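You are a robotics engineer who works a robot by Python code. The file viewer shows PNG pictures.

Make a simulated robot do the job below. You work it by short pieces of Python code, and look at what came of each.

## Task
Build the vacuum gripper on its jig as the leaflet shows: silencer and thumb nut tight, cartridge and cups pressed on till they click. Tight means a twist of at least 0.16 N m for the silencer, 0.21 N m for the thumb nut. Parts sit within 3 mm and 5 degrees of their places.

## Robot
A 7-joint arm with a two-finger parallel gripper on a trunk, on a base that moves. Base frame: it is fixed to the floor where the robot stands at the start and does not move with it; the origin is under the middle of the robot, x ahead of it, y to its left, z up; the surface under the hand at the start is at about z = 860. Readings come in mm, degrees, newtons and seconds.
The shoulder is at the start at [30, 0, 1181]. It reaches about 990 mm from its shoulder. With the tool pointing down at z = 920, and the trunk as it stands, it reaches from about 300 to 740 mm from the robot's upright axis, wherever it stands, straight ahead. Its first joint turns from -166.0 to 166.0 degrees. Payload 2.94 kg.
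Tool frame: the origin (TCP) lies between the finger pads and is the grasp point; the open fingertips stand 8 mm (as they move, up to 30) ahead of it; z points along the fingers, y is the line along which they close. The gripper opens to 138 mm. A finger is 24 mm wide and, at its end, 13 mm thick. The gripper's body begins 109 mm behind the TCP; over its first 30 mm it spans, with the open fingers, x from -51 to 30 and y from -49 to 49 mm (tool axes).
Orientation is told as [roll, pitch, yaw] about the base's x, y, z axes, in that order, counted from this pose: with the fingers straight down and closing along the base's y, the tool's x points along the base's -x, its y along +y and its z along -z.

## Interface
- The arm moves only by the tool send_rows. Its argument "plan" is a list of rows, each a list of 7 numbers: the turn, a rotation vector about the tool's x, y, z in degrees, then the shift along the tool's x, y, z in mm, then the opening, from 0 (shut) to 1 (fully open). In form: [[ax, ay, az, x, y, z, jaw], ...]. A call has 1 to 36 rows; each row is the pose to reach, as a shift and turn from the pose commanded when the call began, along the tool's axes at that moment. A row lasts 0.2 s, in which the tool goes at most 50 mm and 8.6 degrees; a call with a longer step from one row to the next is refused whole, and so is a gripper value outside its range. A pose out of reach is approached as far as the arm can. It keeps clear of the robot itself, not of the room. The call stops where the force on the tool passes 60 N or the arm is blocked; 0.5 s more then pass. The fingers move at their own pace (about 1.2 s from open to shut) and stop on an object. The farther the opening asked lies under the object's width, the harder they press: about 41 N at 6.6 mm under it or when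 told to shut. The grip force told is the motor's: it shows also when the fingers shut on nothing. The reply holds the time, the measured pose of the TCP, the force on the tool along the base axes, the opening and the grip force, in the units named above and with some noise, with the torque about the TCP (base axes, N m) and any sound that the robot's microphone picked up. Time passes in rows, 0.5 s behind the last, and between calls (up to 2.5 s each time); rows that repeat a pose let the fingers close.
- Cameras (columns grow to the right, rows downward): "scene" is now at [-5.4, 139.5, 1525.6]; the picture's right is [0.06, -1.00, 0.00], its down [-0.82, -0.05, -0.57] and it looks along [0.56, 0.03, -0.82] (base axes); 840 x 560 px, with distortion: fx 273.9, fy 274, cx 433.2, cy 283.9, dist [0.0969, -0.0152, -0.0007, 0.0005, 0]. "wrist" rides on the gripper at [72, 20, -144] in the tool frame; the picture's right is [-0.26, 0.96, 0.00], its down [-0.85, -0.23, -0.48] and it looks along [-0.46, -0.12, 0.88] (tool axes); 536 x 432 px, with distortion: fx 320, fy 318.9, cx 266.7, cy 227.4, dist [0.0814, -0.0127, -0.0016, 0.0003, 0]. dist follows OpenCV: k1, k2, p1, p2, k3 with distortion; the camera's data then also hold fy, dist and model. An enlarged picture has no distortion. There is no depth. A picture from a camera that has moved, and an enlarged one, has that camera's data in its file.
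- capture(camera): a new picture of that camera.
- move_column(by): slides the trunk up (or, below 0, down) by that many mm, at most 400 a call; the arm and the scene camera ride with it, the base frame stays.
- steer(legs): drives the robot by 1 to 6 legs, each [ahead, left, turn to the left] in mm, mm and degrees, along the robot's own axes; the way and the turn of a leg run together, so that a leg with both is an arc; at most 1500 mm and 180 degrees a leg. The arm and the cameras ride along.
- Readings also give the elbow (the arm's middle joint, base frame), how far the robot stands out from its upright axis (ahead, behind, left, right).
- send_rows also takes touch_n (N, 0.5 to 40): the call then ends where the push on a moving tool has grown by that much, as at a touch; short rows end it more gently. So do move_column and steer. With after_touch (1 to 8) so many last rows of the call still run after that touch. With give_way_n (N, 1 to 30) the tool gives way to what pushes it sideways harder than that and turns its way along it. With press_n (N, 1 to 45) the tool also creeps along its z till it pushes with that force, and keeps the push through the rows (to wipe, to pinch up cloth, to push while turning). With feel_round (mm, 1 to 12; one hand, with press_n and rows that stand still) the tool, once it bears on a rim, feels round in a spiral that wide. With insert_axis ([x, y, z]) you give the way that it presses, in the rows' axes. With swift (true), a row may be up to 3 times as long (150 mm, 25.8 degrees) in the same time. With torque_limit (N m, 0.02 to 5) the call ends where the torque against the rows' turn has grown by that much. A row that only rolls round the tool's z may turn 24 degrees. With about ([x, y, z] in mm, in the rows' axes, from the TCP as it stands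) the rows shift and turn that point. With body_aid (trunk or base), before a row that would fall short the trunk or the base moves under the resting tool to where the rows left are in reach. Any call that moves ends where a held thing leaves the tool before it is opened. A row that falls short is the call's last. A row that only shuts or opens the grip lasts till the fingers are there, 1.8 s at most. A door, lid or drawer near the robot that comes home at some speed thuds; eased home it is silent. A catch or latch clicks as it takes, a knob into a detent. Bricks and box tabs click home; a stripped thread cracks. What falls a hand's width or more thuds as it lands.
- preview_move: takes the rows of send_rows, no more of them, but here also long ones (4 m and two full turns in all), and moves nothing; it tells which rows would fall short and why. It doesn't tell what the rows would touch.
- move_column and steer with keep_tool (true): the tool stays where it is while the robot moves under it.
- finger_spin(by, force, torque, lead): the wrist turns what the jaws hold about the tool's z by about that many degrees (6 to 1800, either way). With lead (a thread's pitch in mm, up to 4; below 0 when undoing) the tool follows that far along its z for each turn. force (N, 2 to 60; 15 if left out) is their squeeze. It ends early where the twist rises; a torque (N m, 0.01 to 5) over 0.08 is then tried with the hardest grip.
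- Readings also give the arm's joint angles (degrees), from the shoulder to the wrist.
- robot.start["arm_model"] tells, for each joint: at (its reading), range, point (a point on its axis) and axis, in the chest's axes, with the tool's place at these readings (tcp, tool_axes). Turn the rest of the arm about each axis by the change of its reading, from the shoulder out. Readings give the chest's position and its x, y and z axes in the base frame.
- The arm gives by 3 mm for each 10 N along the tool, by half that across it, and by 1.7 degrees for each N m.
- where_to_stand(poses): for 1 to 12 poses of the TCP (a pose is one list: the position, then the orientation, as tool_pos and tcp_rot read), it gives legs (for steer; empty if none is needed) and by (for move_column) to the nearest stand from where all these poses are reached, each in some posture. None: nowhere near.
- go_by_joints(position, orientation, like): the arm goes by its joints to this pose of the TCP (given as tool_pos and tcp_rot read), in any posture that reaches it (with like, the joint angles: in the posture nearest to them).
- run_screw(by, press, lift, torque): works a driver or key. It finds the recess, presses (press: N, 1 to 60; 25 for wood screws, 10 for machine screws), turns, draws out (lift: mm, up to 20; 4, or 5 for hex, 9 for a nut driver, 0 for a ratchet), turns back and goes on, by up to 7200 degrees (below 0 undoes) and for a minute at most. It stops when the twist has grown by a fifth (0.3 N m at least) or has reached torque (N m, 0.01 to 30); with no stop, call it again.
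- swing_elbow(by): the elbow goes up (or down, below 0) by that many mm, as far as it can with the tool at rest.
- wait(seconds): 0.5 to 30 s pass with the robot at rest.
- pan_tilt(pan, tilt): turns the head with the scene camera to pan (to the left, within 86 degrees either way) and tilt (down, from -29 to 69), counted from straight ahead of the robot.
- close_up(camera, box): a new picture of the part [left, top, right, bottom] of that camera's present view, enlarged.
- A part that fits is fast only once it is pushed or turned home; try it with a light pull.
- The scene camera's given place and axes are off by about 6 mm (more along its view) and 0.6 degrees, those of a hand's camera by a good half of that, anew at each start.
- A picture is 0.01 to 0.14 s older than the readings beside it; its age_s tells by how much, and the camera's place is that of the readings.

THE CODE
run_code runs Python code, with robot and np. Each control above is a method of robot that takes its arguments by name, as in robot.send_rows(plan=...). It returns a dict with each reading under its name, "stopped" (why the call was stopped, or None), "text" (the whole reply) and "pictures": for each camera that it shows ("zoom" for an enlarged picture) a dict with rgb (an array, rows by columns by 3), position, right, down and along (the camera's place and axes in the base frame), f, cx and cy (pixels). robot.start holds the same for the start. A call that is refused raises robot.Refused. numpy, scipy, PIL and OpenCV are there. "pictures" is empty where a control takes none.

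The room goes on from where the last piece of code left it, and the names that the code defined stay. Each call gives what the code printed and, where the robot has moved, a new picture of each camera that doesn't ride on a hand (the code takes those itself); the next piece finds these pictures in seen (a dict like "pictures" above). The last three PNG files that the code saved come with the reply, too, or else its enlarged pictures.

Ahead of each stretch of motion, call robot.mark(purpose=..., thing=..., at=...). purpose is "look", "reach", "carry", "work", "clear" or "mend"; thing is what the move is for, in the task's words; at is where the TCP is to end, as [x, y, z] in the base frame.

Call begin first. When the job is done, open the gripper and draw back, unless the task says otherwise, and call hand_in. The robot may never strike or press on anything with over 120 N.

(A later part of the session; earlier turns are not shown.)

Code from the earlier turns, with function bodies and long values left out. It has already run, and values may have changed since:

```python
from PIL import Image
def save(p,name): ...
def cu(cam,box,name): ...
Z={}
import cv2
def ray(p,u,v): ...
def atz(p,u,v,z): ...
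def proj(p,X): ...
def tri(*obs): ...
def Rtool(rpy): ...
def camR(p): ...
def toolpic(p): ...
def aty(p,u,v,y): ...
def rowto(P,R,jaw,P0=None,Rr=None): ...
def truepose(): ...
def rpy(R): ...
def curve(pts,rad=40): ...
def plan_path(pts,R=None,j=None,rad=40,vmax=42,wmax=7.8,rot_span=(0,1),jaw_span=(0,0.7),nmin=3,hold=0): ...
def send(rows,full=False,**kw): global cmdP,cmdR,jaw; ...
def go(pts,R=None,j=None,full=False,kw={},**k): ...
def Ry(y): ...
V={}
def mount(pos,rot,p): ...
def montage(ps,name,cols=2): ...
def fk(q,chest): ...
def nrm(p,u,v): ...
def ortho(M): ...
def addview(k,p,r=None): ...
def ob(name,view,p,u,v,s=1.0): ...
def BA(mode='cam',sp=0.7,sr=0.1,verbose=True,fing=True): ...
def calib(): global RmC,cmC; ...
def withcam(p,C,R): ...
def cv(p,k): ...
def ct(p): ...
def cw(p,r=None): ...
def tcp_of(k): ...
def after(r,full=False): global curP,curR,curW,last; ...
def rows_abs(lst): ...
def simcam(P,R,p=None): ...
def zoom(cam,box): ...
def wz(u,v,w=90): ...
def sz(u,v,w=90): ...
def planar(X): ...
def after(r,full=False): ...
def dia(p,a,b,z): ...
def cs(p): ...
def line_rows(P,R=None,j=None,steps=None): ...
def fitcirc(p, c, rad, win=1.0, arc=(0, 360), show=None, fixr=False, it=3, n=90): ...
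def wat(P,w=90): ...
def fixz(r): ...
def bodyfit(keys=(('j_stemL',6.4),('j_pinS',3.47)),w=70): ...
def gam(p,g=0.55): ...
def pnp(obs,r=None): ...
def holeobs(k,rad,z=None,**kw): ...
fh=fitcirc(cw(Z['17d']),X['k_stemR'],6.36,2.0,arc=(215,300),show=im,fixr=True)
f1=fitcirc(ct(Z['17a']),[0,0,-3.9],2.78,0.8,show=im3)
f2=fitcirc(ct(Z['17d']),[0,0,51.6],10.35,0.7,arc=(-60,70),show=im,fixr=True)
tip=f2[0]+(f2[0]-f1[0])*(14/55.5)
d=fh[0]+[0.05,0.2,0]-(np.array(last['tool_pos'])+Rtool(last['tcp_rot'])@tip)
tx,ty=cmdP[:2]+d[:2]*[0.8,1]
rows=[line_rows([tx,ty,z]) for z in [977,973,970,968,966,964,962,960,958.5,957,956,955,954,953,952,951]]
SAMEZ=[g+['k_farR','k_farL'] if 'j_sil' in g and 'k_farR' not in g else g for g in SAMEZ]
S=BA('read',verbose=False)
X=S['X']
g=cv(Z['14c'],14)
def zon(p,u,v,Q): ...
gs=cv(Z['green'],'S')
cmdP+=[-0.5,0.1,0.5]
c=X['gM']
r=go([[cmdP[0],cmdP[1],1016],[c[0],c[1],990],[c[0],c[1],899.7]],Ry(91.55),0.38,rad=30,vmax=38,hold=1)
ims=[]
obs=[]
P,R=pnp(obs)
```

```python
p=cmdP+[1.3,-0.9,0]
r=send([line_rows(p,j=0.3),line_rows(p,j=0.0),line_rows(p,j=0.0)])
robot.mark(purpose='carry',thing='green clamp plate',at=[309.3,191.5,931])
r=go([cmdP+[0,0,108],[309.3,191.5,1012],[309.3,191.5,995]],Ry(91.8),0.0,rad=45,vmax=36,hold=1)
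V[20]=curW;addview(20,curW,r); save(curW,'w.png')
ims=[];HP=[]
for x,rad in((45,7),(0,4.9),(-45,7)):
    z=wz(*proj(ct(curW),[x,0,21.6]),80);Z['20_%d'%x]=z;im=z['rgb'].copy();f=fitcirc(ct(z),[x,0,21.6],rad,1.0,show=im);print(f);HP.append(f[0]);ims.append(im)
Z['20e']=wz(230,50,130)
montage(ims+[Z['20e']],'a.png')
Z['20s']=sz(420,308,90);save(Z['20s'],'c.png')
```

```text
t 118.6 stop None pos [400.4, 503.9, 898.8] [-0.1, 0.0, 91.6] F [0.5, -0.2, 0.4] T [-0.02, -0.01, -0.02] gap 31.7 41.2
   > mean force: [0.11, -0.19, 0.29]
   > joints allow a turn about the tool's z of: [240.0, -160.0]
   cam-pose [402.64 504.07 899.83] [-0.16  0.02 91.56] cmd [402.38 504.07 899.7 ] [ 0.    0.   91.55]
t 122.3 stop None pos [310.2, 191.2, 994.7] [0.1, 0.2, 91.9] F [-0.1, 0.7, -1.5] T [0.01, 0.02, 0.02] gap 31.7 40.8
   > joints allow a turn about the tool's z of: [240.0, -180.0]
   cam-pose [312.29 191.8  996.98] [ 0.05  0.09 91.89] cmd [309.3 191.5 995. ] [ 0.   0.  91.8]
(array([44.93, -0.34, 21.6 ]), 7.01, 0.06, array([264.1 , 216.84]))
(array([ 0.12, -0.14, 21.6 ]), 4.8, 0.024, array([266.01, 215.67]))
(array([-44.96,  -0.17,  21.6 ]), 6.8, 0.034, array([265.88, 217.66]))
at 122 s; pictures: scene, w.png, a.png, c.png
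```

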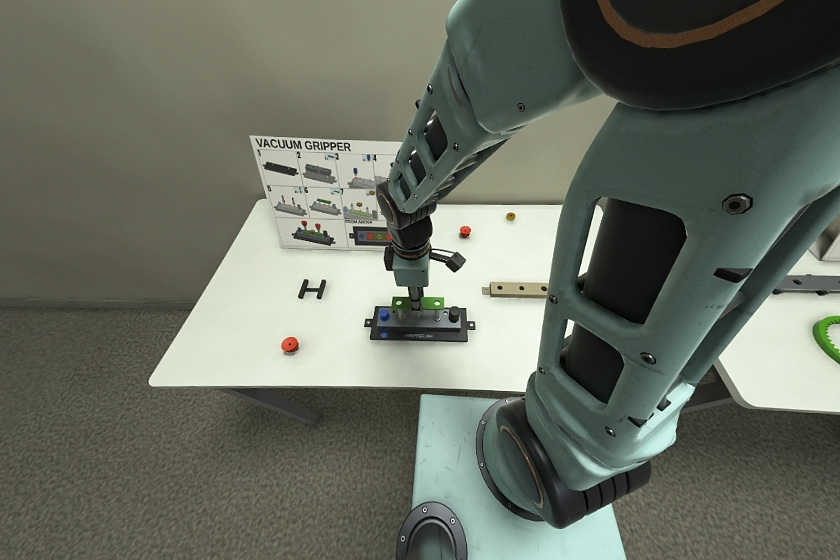

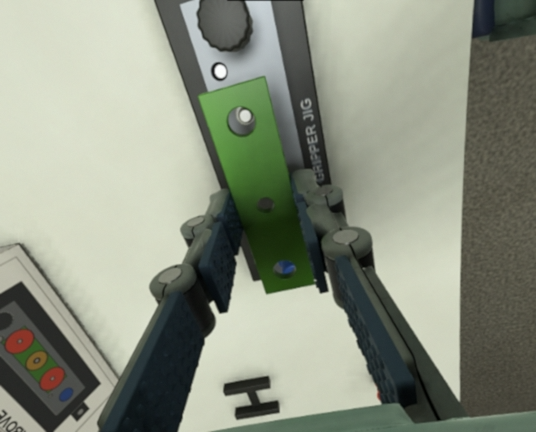

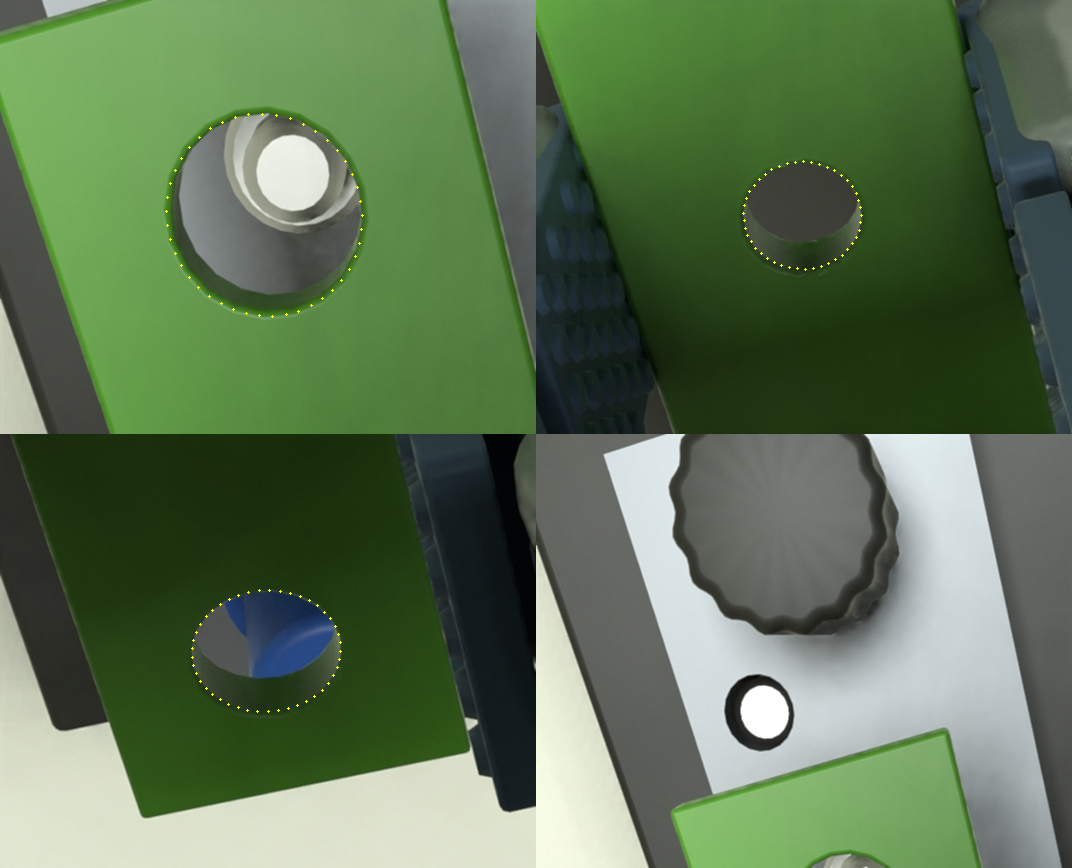

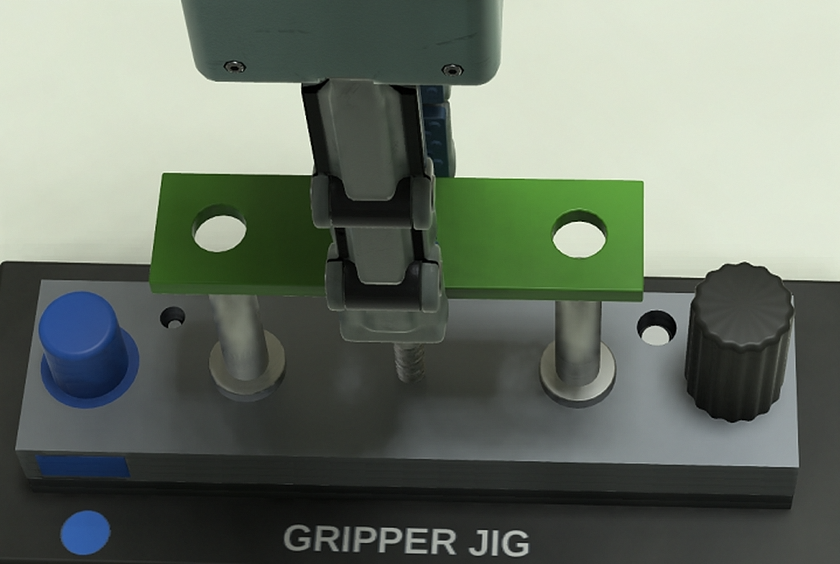

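```python
addview('S20',Z['20s'])
fs=fitcirc(cw(Z['20_45']),[311,146,959.2],2.8,1.5);print(fs)
fp=fitcirc(cw(Z['20e']),X['k_pinB'],5.5,0.8);print(fp,X['k_pinB'])
ob('k_pinB',20,Z['20e'],759.5-536,712.5-434,1.5);ob('pB',20,Z['20e'],764.5-536,711.5-434,1.5);ob('k_farR',20,Z['20e'],603.5-536,455-434,1.5);ob('sRtop',20,Z['20_45'],*fs[3],1.5);ob('sRtop',18,Z['18a'],268.6,378.3,3)
SAMEZ.append(['sLtop','sRtop'])
ob('p_R',20,Z['20_45'],265,213,3);ob('p_R','S20',Z['20s'],580,233.5,1.5);ob('p_L',20,Z['20_-45'],265.9,217.7,3);ob('p_L','S20',Z['20s'],219,228,1.5)
ob('k_pinB','S20',Z['20s'],657,327.5,1)
S=BA('read',verbose=False);calib();X=S['X'];P,R=tcp_of(20);print(P,rpy(R))
for k in('p_R','sRtop','k_stemR','p_L','sLtop','k_stemL','k_stud'):print(k,X[k],R.T@(X[k]-P))
```

```text
(array([310.63, 145.79, 959.2 ]), 2.8, 0.002, array([292.39, 172.78]))
(array([325.94, 124.7 , 899.74]), 5.41, 0.016, array([222.87, 278.7 ])) [326.22 125.29 899.74]
read cost 40.68909605652162 scene [-0.57 -0.22  0.25  5.45 -1.08 -5.4 ] wrist [ 0.11 -0.13 -0.35 -1.55 -0.7   5.59] sd [0.07 0.07 0.07 0.37 0.27 1.14]
[310.51 191.57 995.06] [ 0.1   0.19 91.89]
p_R [312.07 146.22 974.64] [45.31 -0.1  20.57]
sRtop [311.   146.26 959.09] [45.18  0.94 36.12]
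k_stemR [310.61 146.67 899.74] [44.56  1.21 95.48]
p_L [309.21 236.39 973.52] [-44.91  -0.22  21.39]
sLtop [307.89 236.21 959.09] [-44.81   1.08  35.82]
k_stemL [307.78 236.65 899.74] [-45.46   1.08  95.17]
k_stud [309.25 191.73 922.86] [-0.44  1.13 72.2 ]
at 122 s; pictures: none, as the robot has not moved
```

```python
tx,ty=cmdP[0]-1.15,cmdP[1]+0.0
rows=[line_rows([tx,ty,z]) for z in [992,988,984,981,978,975,971,966,961,956,952.5,950,947,943,939,936,934,932.5,931.5,930.5,929.5,928.5,927.5,926.5]]
r=send(rows,touch_n=5);fixz(r)
V[21]=curW;addview(21,curW,r); save(curW,'w.png');Z['21a']=wz(265,200,110);Z['21b']=wat(X['sRtop'],110);Z['21c']=wat(X['sLtop'],110)
montage([Z[k] for k in('21a','21b','21c')],'a.png');Z['21s']=sz(420,312,90);save(Z['21s'],'c.png')
```

```text
t 127.3 stop stopped in row 23: the force on the tool changed by as much as was asked; the commanded pose now lies on the row's line, as far along as the tool got pos [308.7, 191.4, 931.4] [0.1, 0.1, 91.9] F [-0.3, -0.5, 0.6] T [0.06, 0.02, 0.02] gap 31.7 40.2
   > joints allow a turn about the tool's z of: [290.0, -180.0]
   > stopped in row 23: the force on the tool changed by as much as was asked; the commanded pose now lies on the row's line, as far along as the tool got
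   cam-pose [308.63 190.19 931.46] [ 0.06  0.09 91.92] cmd [308.15 191.5  926.5 ] [ 0.   0.  91.8]
at 127 s; pictures: scene, w.png, a.png, c.png
```

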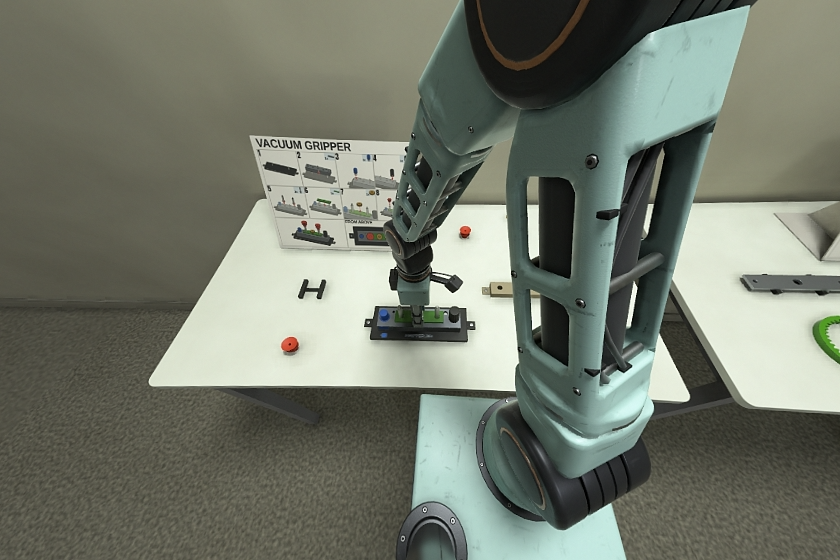

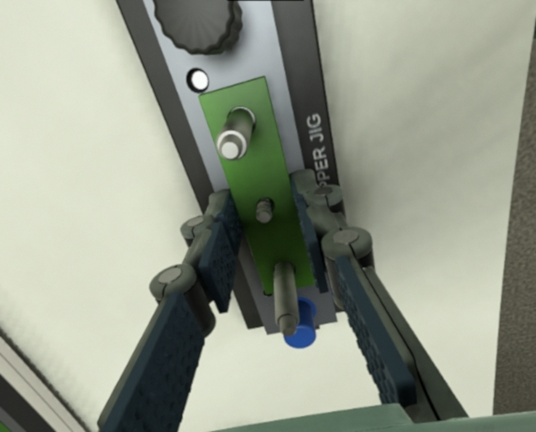

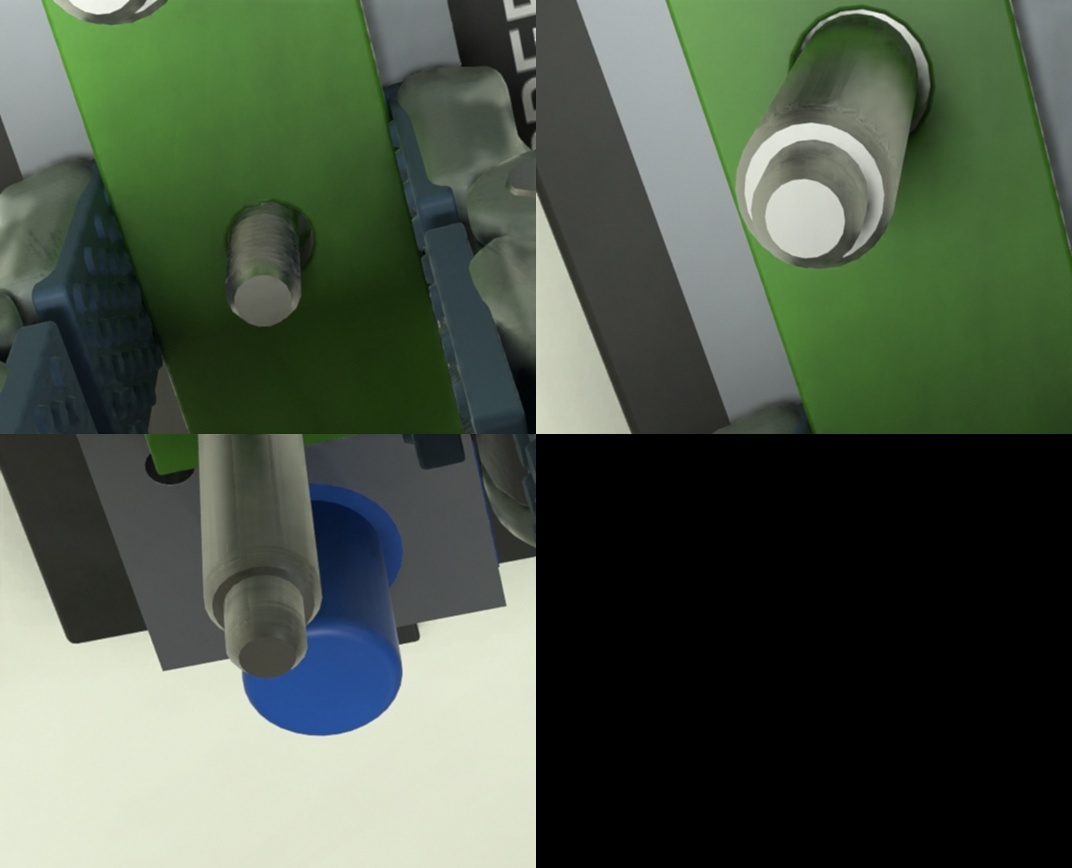

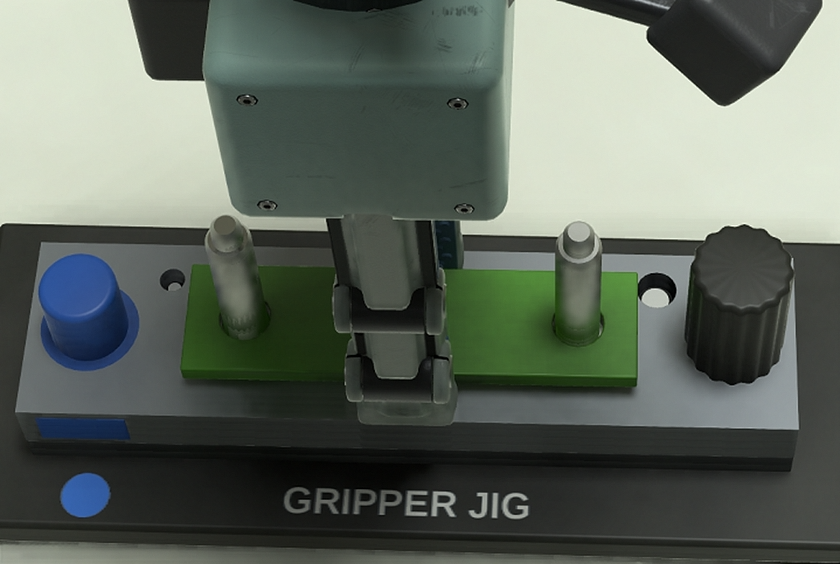

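```python
cmdP[2]=931.0
addview('S21',Z['21s'])
ob('k_stud',21,Z['21a'],263,300,2);ob('sR2',21,Z['21b'],805-536,218.5,2);ob('sL2',21,Z['21c'],267.5,657.5-434,2);ob('k_farL',21,Z['21c'],163.5,671-434,2)
ob('sR2','S21',Z['21s'],579.5,231.5);ob('sL2','S21',Z['21s'],224,225);SAMEZ.append(['sR2','sL2'])
S=BA('read',verbose=False);calib();X=S['X'];P,R=tcp_of(21);print(P,rpy(R),X['sR2'],X['sL2'],X['k_stud'],X['nut'])
def atx(p,u,v,x):
    o,d=ray(p,u,v); return o+d*(x-o[0])/d[0]
t=ct(Z['1h'])
for q in[(405,150),(520,175),(303,190),(420,119),(440,232),(292,45)]:print('knuckle',atx(t,*q,13)-[0,39,0])
im=Z['1d']['rgb'].copy();n1=cv(Z['1d'],1)
f=fitcirc(n1,X['nut']-[0,0,0.5],14,1.5,show=im);print(f)
for z in(866,864,862,860.5):
    for a in np.radians(np.arange(130,300,6)):
        q=proj(n1,[f[0][0]+f[1]*np.cos(a),f[0][1]+f[1]*np.sin(a),z]);cv2.circle(im,(int(q[0]),int(q[1])),1,(255,0,0),-1)
Image.fromarray(cv2.resize(im,None,fx=2,fy=2)).save('a.png')
for yaw in (91.8,):
  print(robot.preview_move(plan=[line_rows([308,191,1010]),line_rows([700,-70,970],Ry(yaw)),line_rows([726.4,-84.8,940],Ry(yaw)),line_rows([727,-84.8,893],Ry(yaw))])['text'])
```

```text
read cost 41.182326101703936 scene [-0.57 -0.21  0.26  5.35 -1.05 -5.4 ] wrist [ 0.11 -0.13 -0.34 -1.53 -0.69  5.6 ] sd [0.07 0.07 0.07 0.36 0.27 1.14]
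[308.35 191.11 931.29] [ 0.11  0.11 91.91] [310.67 146.23 958.87] [307.73 236.61 958.86] [309.38 191.78 922.64] [726.29 -85.01 874.01]
knuckle [ 13.    14.03 -10.16]
knuckle [ 13.    19.54 -19.24]
knuckle [ 13.     5.42 -12.98]
knuckle [13.   16.8  -4.96]
knuckle [ 13.    11.88 -25.22]
knuckle [13.   12.52 18.8 ]
(array([726.36, -84.99, 873.51]), 14.79, 0.16, array([234.65, 257.17]))
every row is in reach
at 127 s; pictures: scene, a.png
```

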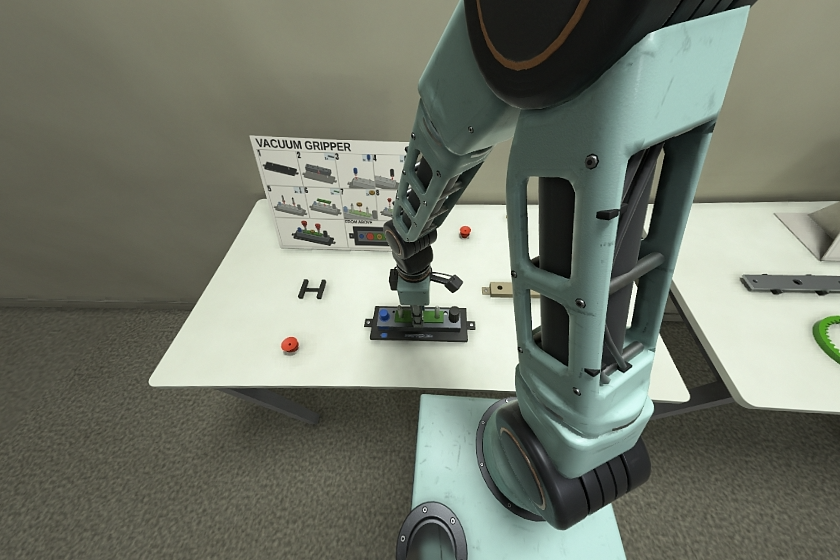

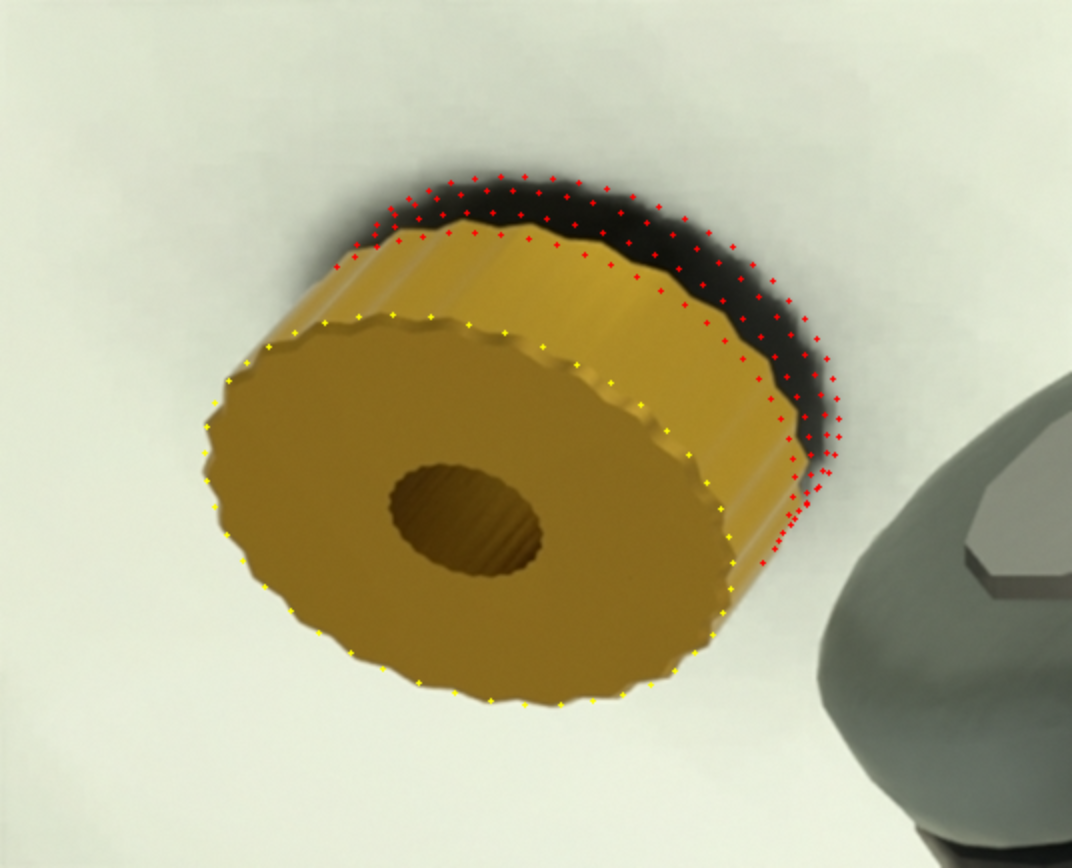

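```python
robot.mark(purpose='clear',thing='green clamp plate',at=[308.3,191.3,1000])
r=send([line_rows(cmdP,j=0.36)])
c=X['nut']
robot.mark(purpose='reach',thing='thumb nut',at=[c[0],c[1],893])
r=go([[cmdP[0],cmdP[1],1018],[c[0],c[1],965],[c[0],c[1],895]],Ry(91.8),0.36,rad=30,vmax=36,hold=1)
V[22]=curW;addview(22,curW,r); save(curW,'w.png')
Z['22a']=wz(265,200,120);im=Z['22a']['rgb'].copy();t=ct(Z['22a'])
zt=r['tool_pos'][2]-874.0
f1=fitcirc(t,[0,0,zt],4.3,2.5,show=im);f2=fitcirc(t,f1[0]+[0,0,0.5],14.8,1.0,arc=(110,280),show=im);print(f1,f2);Image.fromarray(cv2.resize(im,None,fx=2,fy=2)).save('a.png')
Z['22s']=sz(420,312,90);save(Z['22s'],'c.png');print(r['joint angles'])
```

```text
t 128.2 stop None pos [308.6, 191.3, 931.4] [0.1, 0.1, 91.9] F [-0.8, 0.5, -0.1] T [0.01, 0.01, -0.04] gap 49.2 0.2
   > mean force: [0.16, -0.26, 0.19]
   > joints allow a turn about the tool's z of: [290.0, -180.0]
   cam-pose [308.62 190.19 931.46] [ 0.07  0.09 91.92] cmd [308.15 191.5  931.  ] [ 0.   0.  91.8]
t 132.8 stop None pos [728.1, -83.3, 896.0] [0.1, 0.1, 91.9] F [-0.4, 0.0, -0.8] T [0.02, 0.02, -0.02] gap 49.2 0.1
   > joints allow a turn about the tool's z of: [280.0, -80.0]
   cam-pose [728.51 -82.37 896.26] [ 0.13  0.08 91.95] cmd [726.29 -85.01 895.  ] [ 0.   0.  91.8]
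(array([ 0.03, -0.06, 22.  ]), 4.34, 0.367, array([271.09, 237.27])) (array([ 0.62, -0.57, 22.5 ]), 14.96, 0.187, array([265.81, 232.31]))
[7.9, 75.9, 4.7, 30.7, -4.8, 73.6, -97.4]
at 133 s; pictures: scene, w.png, a.png, c.png
```

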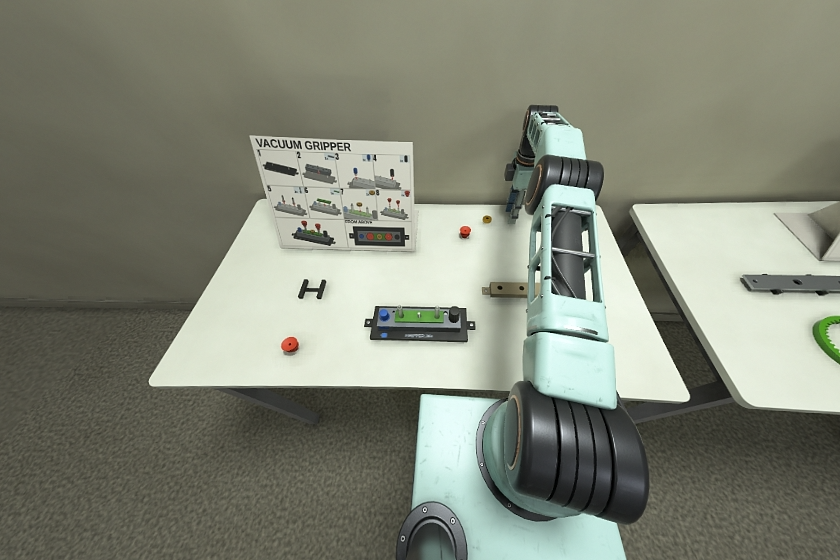

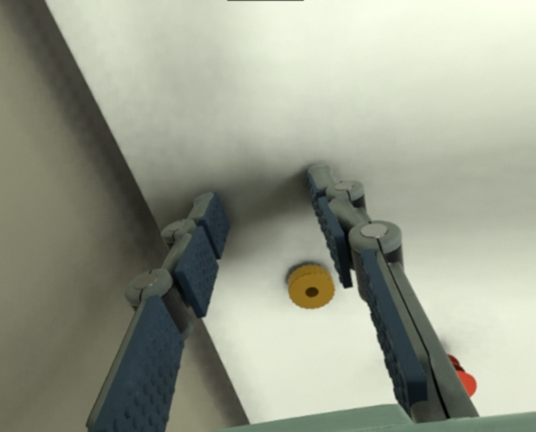

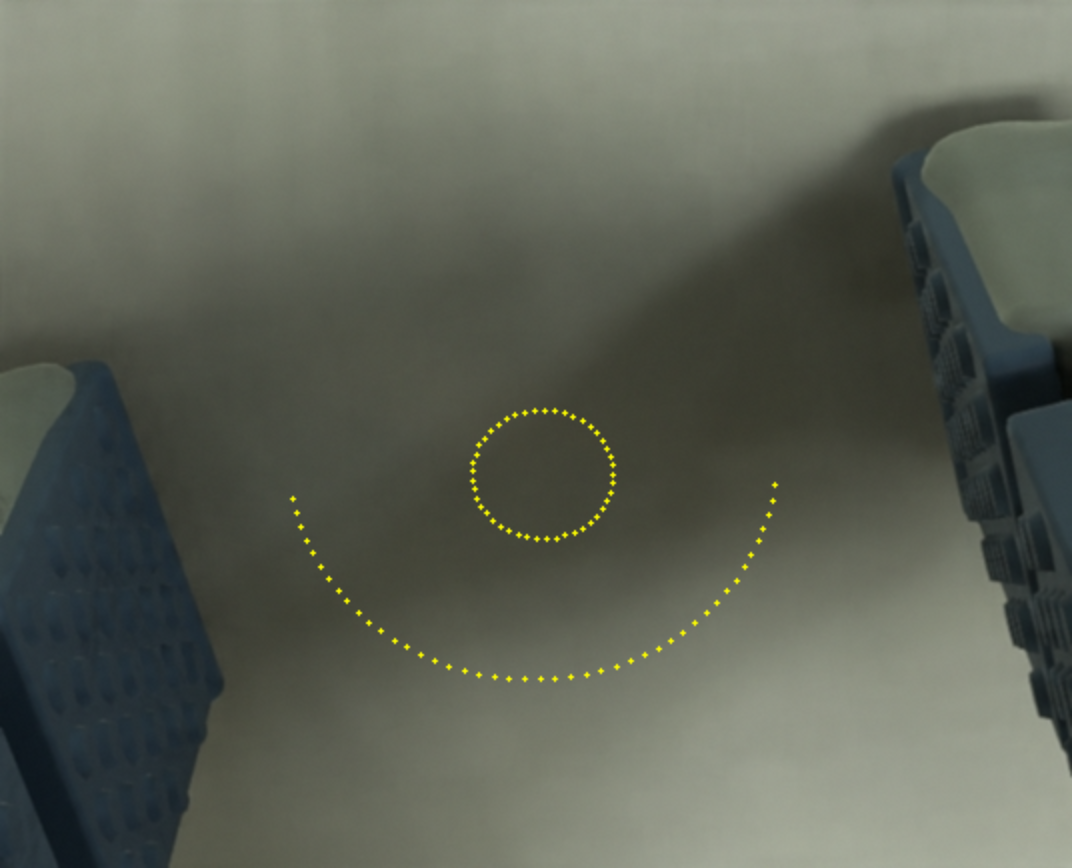

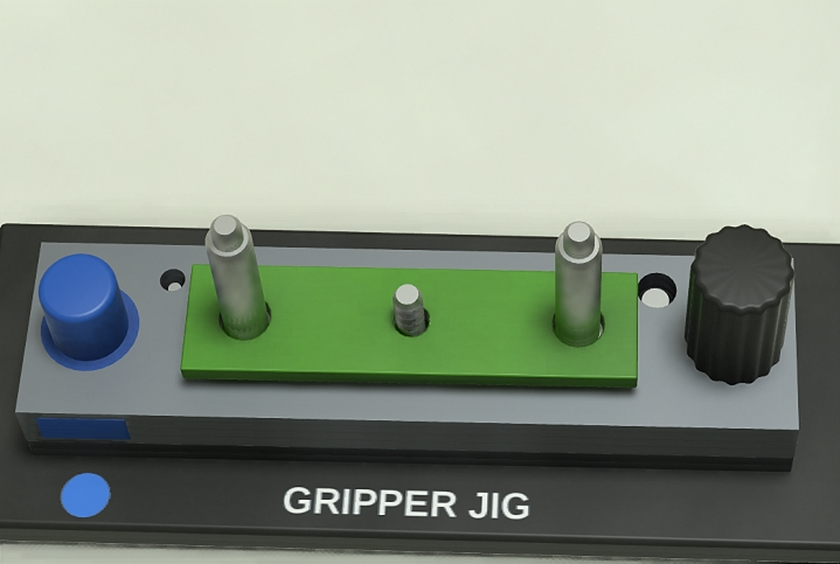

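```python
Z['22b']=wz(311,287,90);im=Z['22b']['rgb'].copy();t=ct(Z['22b'])
g=atz(ct(curW),311.5,292,zt);f1=fitcirc(t,g,4.3,1.5,show=im);f2=fitcirc(t,f1[0]+[0,0,0.5],14.8,1.0,arc=(110,280),show=im);print(f1,f2)
Image.fromarray(im).save('a.png')
nb=np.array(last['tool_pos'])+Rtool(last['tcp_rot'])@f1[0];print(nb)
Z['22t']=sz(490,218,80);save(Z['22t'],'c.png');print(proj(cs(Z['22t']),nb),proj(cs(Z['22t']),X['cupRh']))
print(last['text'])
```

```text
(array([-68.09,  11.89,  22.  ]), 3.66, 0.227, array([269.55, 258.19])) (array([-69.17,  12.43,  22.5 ]), 13.84, 0.166, array([275.88, 261.68]))
[713.92 -15.68 873.9 ]
[426.9  273.78] [161.63 410.97]
clock: 132.8
tool_pos: [728.1, -83.3, 896.0]
tcp_rot: [0.1, 0.1, 91.9]
force: [-0.4, 0.0, -0.8]
ft_torque: [0.02, 0.02, -0.02]
finger_gap: 49.2
grasp_force: 0.1
joint angles: [7.9, 75.9, 4.7, 30.7, -4.8, 73.6, -97.4]
elbow: [383.8, -45.7, 1232.2]
joints allow a turn about the tool's z of: [280.0, -80.0]
trunk travel left (down, up): [-400.0, 54.0]
robot x, y, heading: [0.4, -1.2, -0.0]
stands out: [776.0, 283.0, 283.0, 283.0]
chest position: [-0.4, 0.2, 1179.0]
chest axes: [[1.0, 0.0, 0.0], [0.0, 1.0, 0.0], [0.0, 0.0, 1.0]]
head pan, tilt: [3.4, 55.6]
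at 133 s; pictures: a.png, c.png
```

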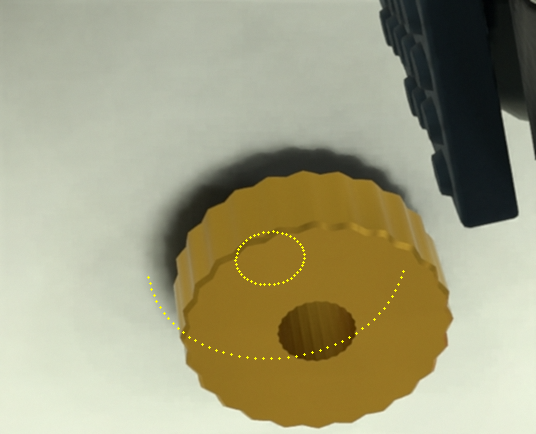

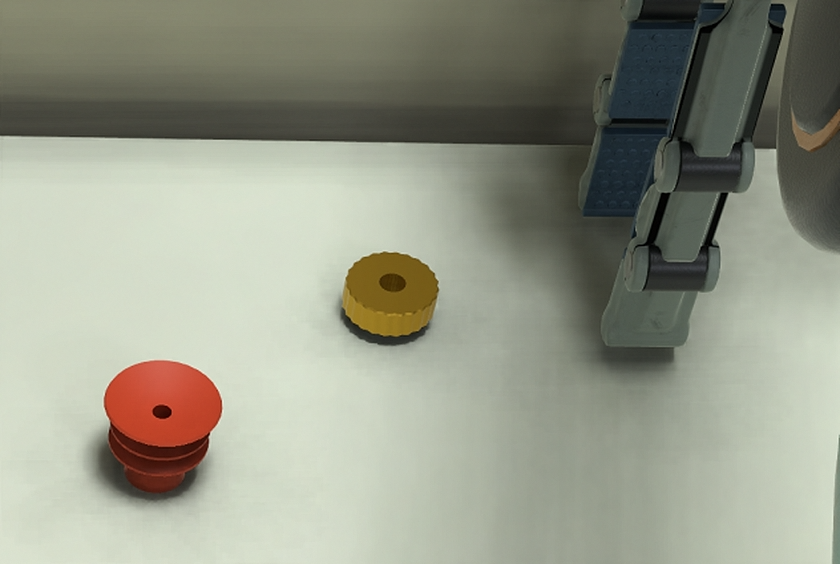

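```python
for i in range(2):
    z=wz(319,298,90);im=z['rgb'].copy();t=ct(z)
    g=atz(ct(Z['22b']),317,331,zt);f1=fitcirc(t,g,4.3,1.5,show=im);f2=fitcirc(t,f1[0]+[0,0,0.5],14.8,1.0,arc=(110,280),show=im);print(f1,f2)
Image.fromarray(im).save('a.png');Z['22c']=z
nb=np.array(last['tool_pos'])+Rtool(last['tcp_rot'])@f1[0];print(nb)
print(atz(cs(Z['22t']),392,283,874))
p=robot.capture(camera='wrist')['pictures']['wrist'];save(p,'w.png');print(p['position'],curW['position'])
```

```text
(array([-79.48,  14.92,  22.  ]), 4.27, 0.028, array([269.29, 265.66])) (array([-79.49,  14.92,  22.5 ]), 14.74, 0.138, array([268.61, 262.6 ]))
(array([-79.47,  14.92,  22.  ]), 4.27, 0.028, array([269.29, 265.65])) (array([-79.48,  14.91,  22.5 ]), 14.74, 0.135, array([268.57, 262.58]))
[710.51  -4.4  873.89]
[708.96  -4.23 874.  ]
[ 711.3 -154.8 1040.6] [ 711.3 -154.8 1040.4]
at 133 s; pictures: a.png, w.png
```

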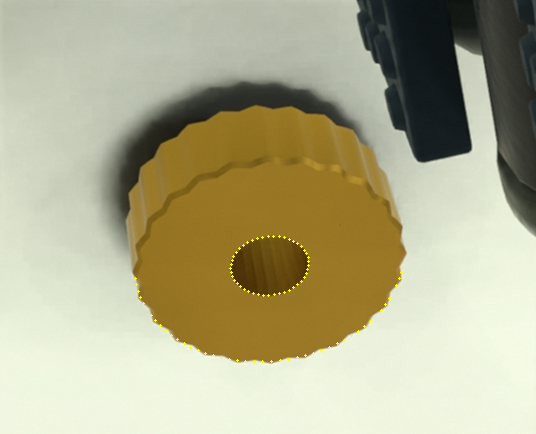

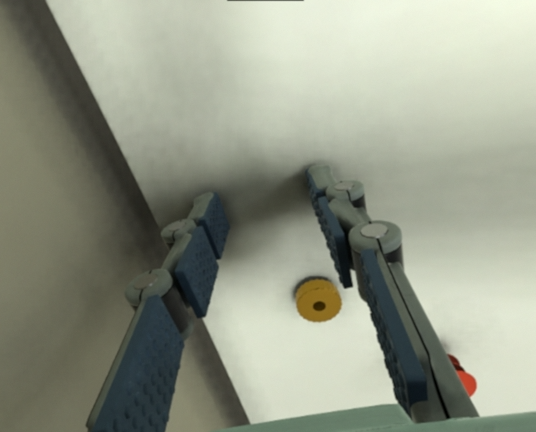

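```python
d=nb-np.array(last['tool_pos']);d[2]=0
robot.mark(purpose='mend',thing='thumb nut',at=[nb[0],nb[1],893])
r=go([cmdP+[d[0]+1.2,38,6],cmdP+d+[0,0,-1.5]],Ry(91.8),0.38,rad=20,vmax=20,hold=1)
V[23]=curW;addview(23,curW,r); save(curW,'w.png')
Z['23a']=wz(265,200,120);im=Z['23a']['rgb'].copy();t=ct(Z['23a'])
zt=r['tool_pos'][2]-874.0
f1=fitcirc(t,[0,0,zt],4.3,2.5,show=im);f2=fitcirc(t,f1[0]+[0,0,0.5],14.8,1.0,arc=(110,280),show=im);print(f1,f2);Image.fromarray(cv2.resize(im,None,fx=2,fy=2)).save('a.png')
save(sz(490,218,60),'c.png')
```

```text
t 134.7 stop None pos [709.3, -4.6, 894.9] [0.1, 0.1, 91.9] F [0.1, 0.2, -0.6] T [-0.02, 0.02, 0.0] gap 52.5 0.1
   > joints allow a turn about the tool's z of: [280.0, -90.0]
   cam-pose [711.61  -6.25 896.01] [ 0.01  0.15 91.88] cmd [708.7   -6.12 893.5 ] [ 0.   0.  91.8]
(array([-1.02,  0.7 , 20.9 ]), 4.27, 0.039, array([279.26, 247.13])) (array([-0.91,  0.71, 21.4 ]), 14.62, 0.122, array([279.13, 244.64]))
at 135 s; pictures: scene, w.png, a.png, c.png
```

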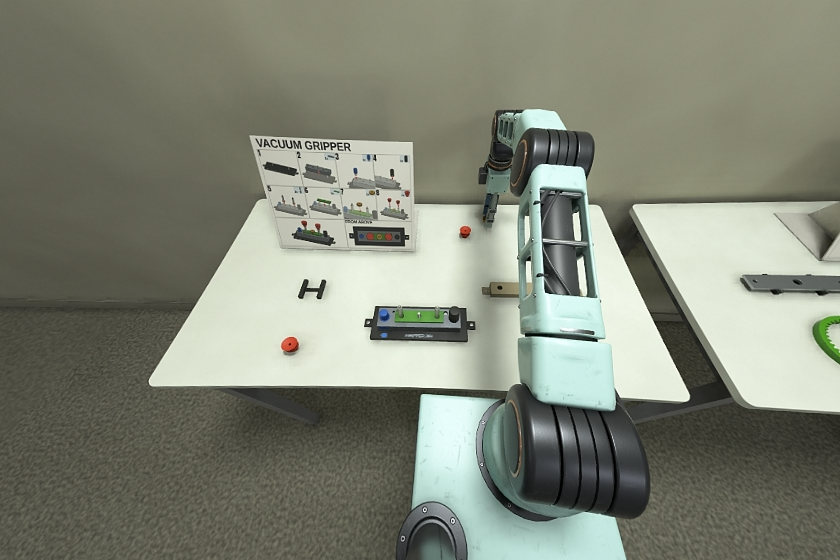

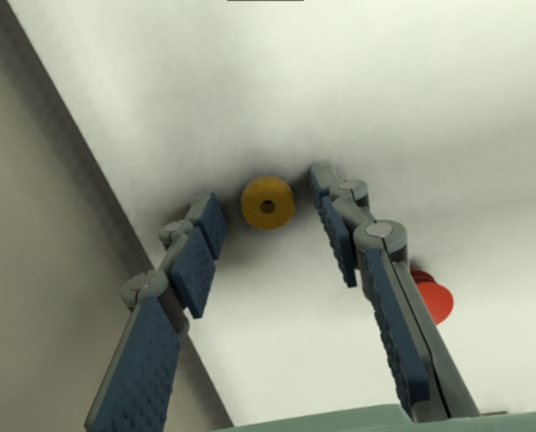

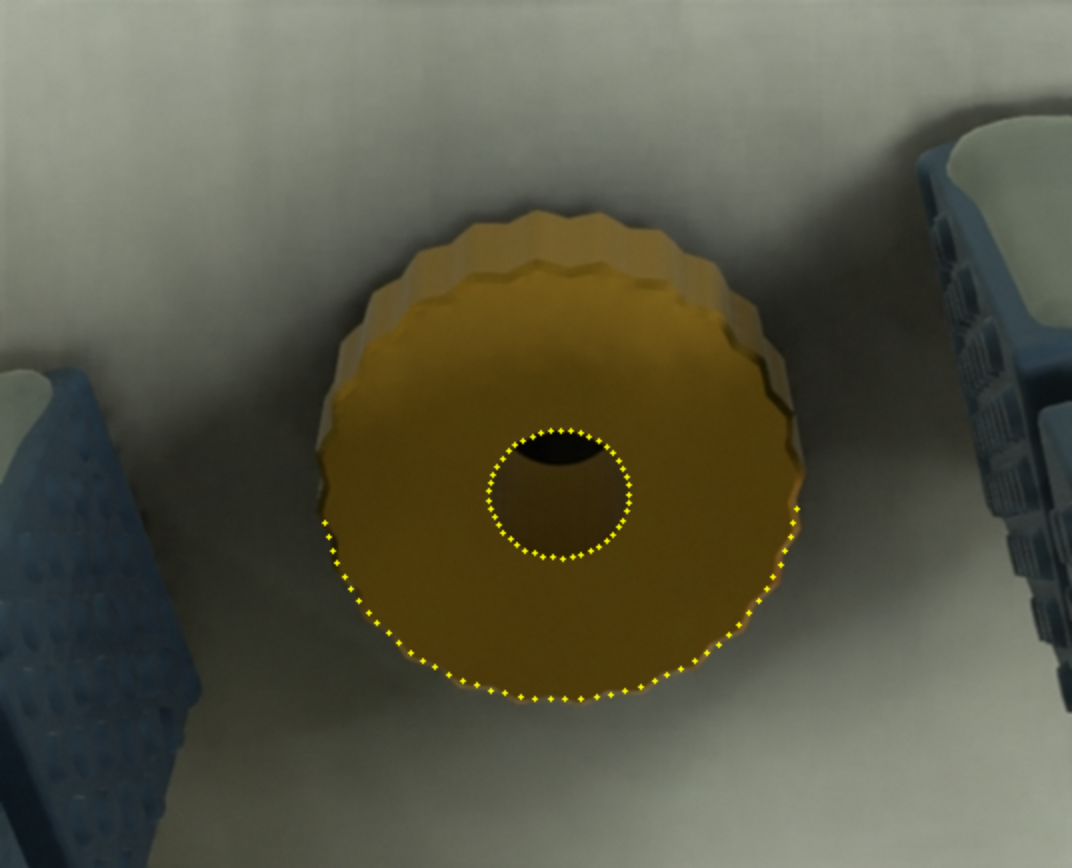

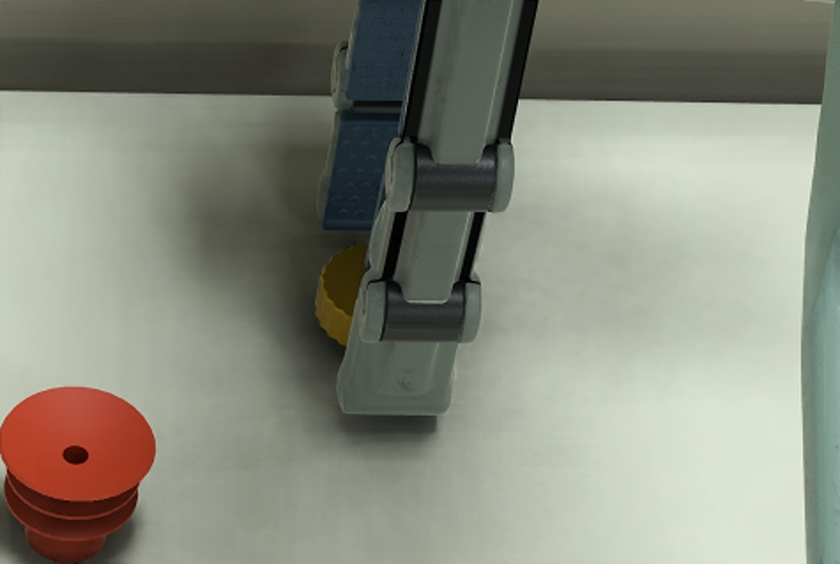

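```python
robot.mark(purpose='reach',thing='thumb nut',at=[709,-4,893])
p=cmdP+[-0.75,0.95,-2.0]
r=send([line_rows(p,j=0.3),line_rows(p,j=0.0),line_rows(p,j=0.0)])
z=wz(265,200,120);fa=fitcirc(ct(z),[0,0,18.9],4.3,2.0);print(fa)
assert 27<r['finger_gap']<32 and fa[2]<0.1
robot.mark(purpose='carry',thing='thumb nut',at=[309.4,191.8,946])
r=go([cmdP+[0,0,75],[308.9,191.9,1022],[308.9,191.9,964]],Ry(91.8+56),0.0,rad=28,vmax=36,rot_span=(0.1,0.8),hold=1)
V[24]=curW;addview(24,curW,r); save(curW,'w.png')
Z['24a']=wz(265,200,120);im=Z['24a']['rgb'].copy();t=ct(Z['24a'])
f1=fitcirc(t,[0,0,18.9],4.3,2.0,show=im);f2=fitcirc(t,f1[0]+[0,0,0.5],14.8,1.0,arc=(130,250),show=im);print(f1,f2)
Z['24b']=wat(X['sR2'],70);Z['24c']=wat(X['sL2'],70);Z['24d']=wat(X['k_pinB'],70)
montage([im,Z['24b'],Z['24c'],Z['24d']],'a.png')
Z['24s']=sz(420,312,90);save(Z['24s'],'c.png')
```

```text
t 135.8 stop None pos [708.9, -3.1, 891.7] [0.1, 0.1, 91.9] F [-0.8, -0.9, 0.4] T [0.0, 0.02, 0.0] gap 29.1 40.7
   > mean force: [-0.04, 0.05, 0.09]
   > joints allow a turn about the tool's z of: [280.0, -90.0]
   cam-pose [711.48  -4.32 892.25] [ 0.06  0.02 91.95] cmd [707.95  -5.17 891.5 ] [ 0.   0.  91.8]
(array([ 0.4 , -0.24, 18.9 ]), 4.27, 0.033, array([268.78, 245.63]))
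t 140.1 stop None pos [310.0, 192.7, 964.0] [0.1, -0.2, 147.8] F [-0.4, -0.1, -1.2] T [0.02, 0.02, 0.01] gap 29.1 40.9
   > joints allow a turn about the tool's z of: [350.0, -120.0]
   cam-pose [312.04 193.46 963.91] [ -0.02  -0.24 147.81] cmd [308.9 191.9 964. ] [  0.    0.  147.8]
(array([ 0.4 , -0.23, 18.9 ]), 4.29, 0.034, array([268.84, 245.56])) (array([-0.  , -0.13, 19.4 ]), 14.44, 0.142, array([270.47, 246.59]))
at 140 s; pictures: scene, w.png, a.png, c.png
```

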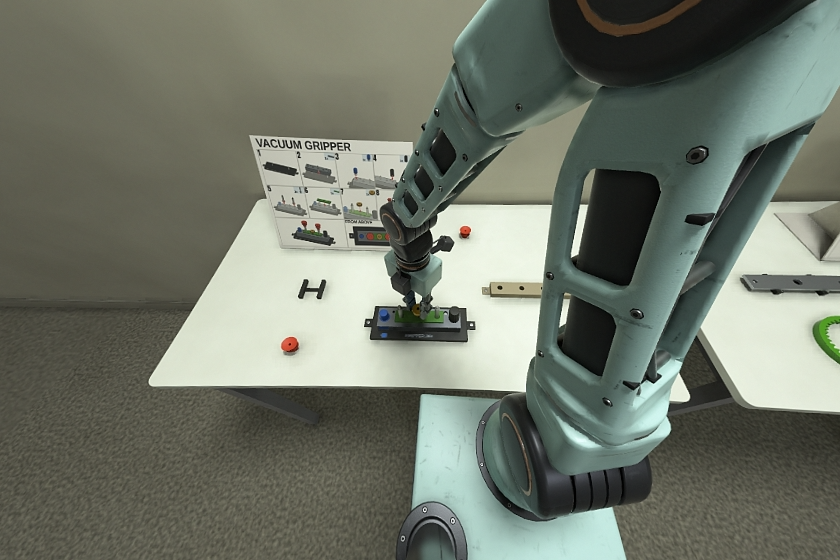

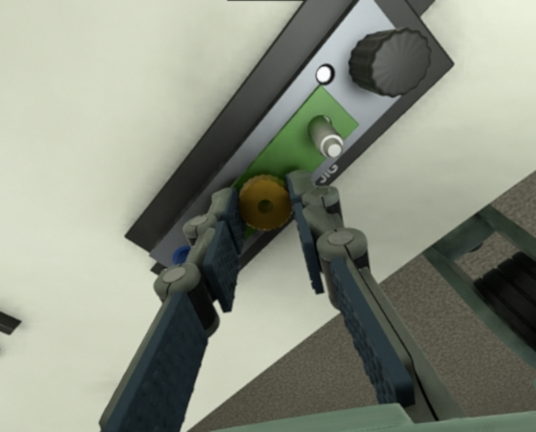

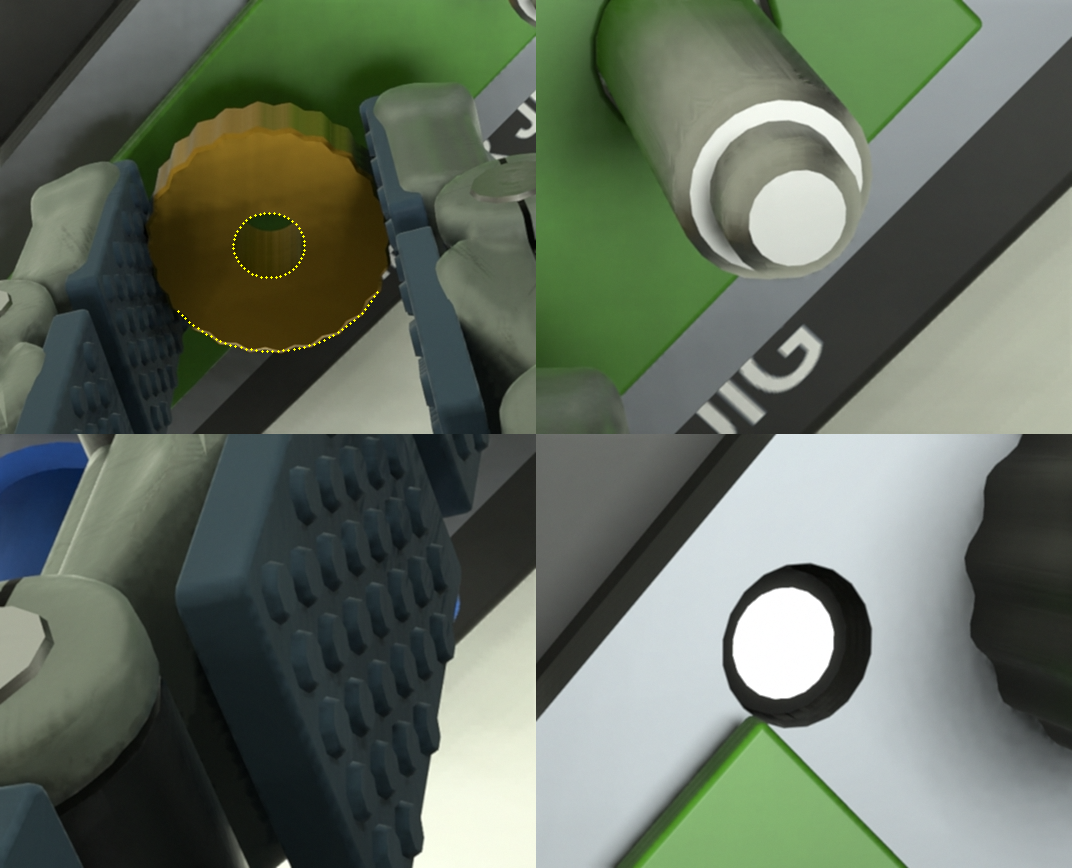

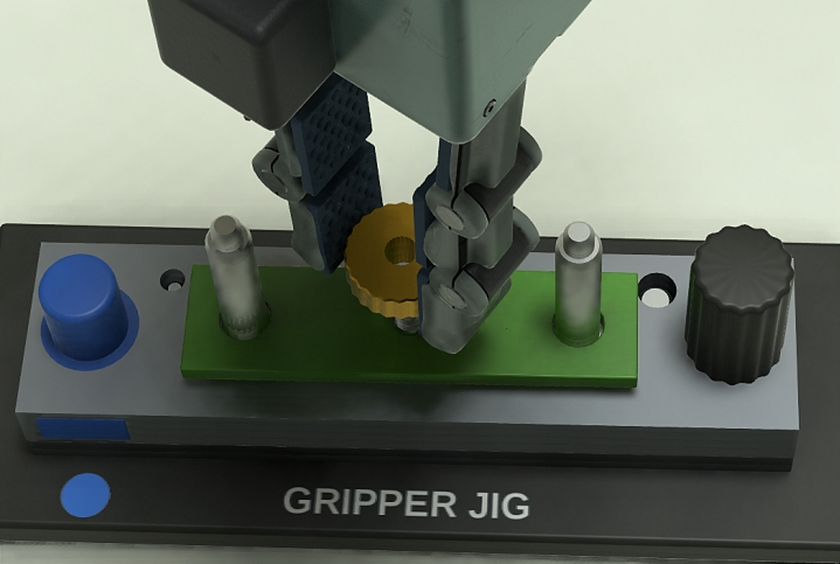

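```python
addview('S22',Z['22s']);addview('S24',Z['24s'])
ob('k_stud','S22',Z['22s'],406.7,293.3);ob('sR2','S22',Z['22s'],579.5,231.3);ob('sL2','S22',Z['22s'],224.3,225)
ob('sR2',24,Z['24b'],797.5-536,217.5,2);ob('k_pinB',24,Z['24d'],797.5-536,645-434,2);ob('pB',24,Z['24d'],783.5-536,643-434,2)
Z['24t']=sz(418,308,45)
im=Z['24t']['rgb'].copy();fn=fitcirc(cs(Z['24t']),atz(cs(Z['24s']),401,250,945),4.3,0.8,arc=(-30,210),show=im);print(fn)
Image.fromarray(im).save('c.png')
ob('n24','S24',Z['24t'],*fn[3],2);ob('n24',24,Z['24a'],*f1[3],1.5)
Z['24e']=wz(150,245,80);Z['24f']=wz(440,62,80);montage([Z['24e'],Z['24f']],'a.png')
S=BA('read',verbose=False);calib();X=S['X'];P,R=tcp_of(24);print(P,rpy(R),X['n24'],X['k_stud'],R.T@(X['n24']-P))
```

```text
(array([310.25, 192.27, 945.  ]), 4.28, 0.024, array([421.24, 292.78]))
read cost 42.35200741171134 scene [-0.56 -0.2   0.26  5.16 -0.98 -5.32] wrist [ 0.12 -0.13 -0.33 -1.59 -0.63  5.62] sd [0.07 0.06 0.07 0.35 0.26 1.14]
[309.6  192.48 963.84] [  0.09  -0.22 147.79] [310.07 192.31 945.41] [309.38 191.82 922.93] [ 0.56 -0.14 18.43]
at 140 s; pictures: c.png, a.png
```

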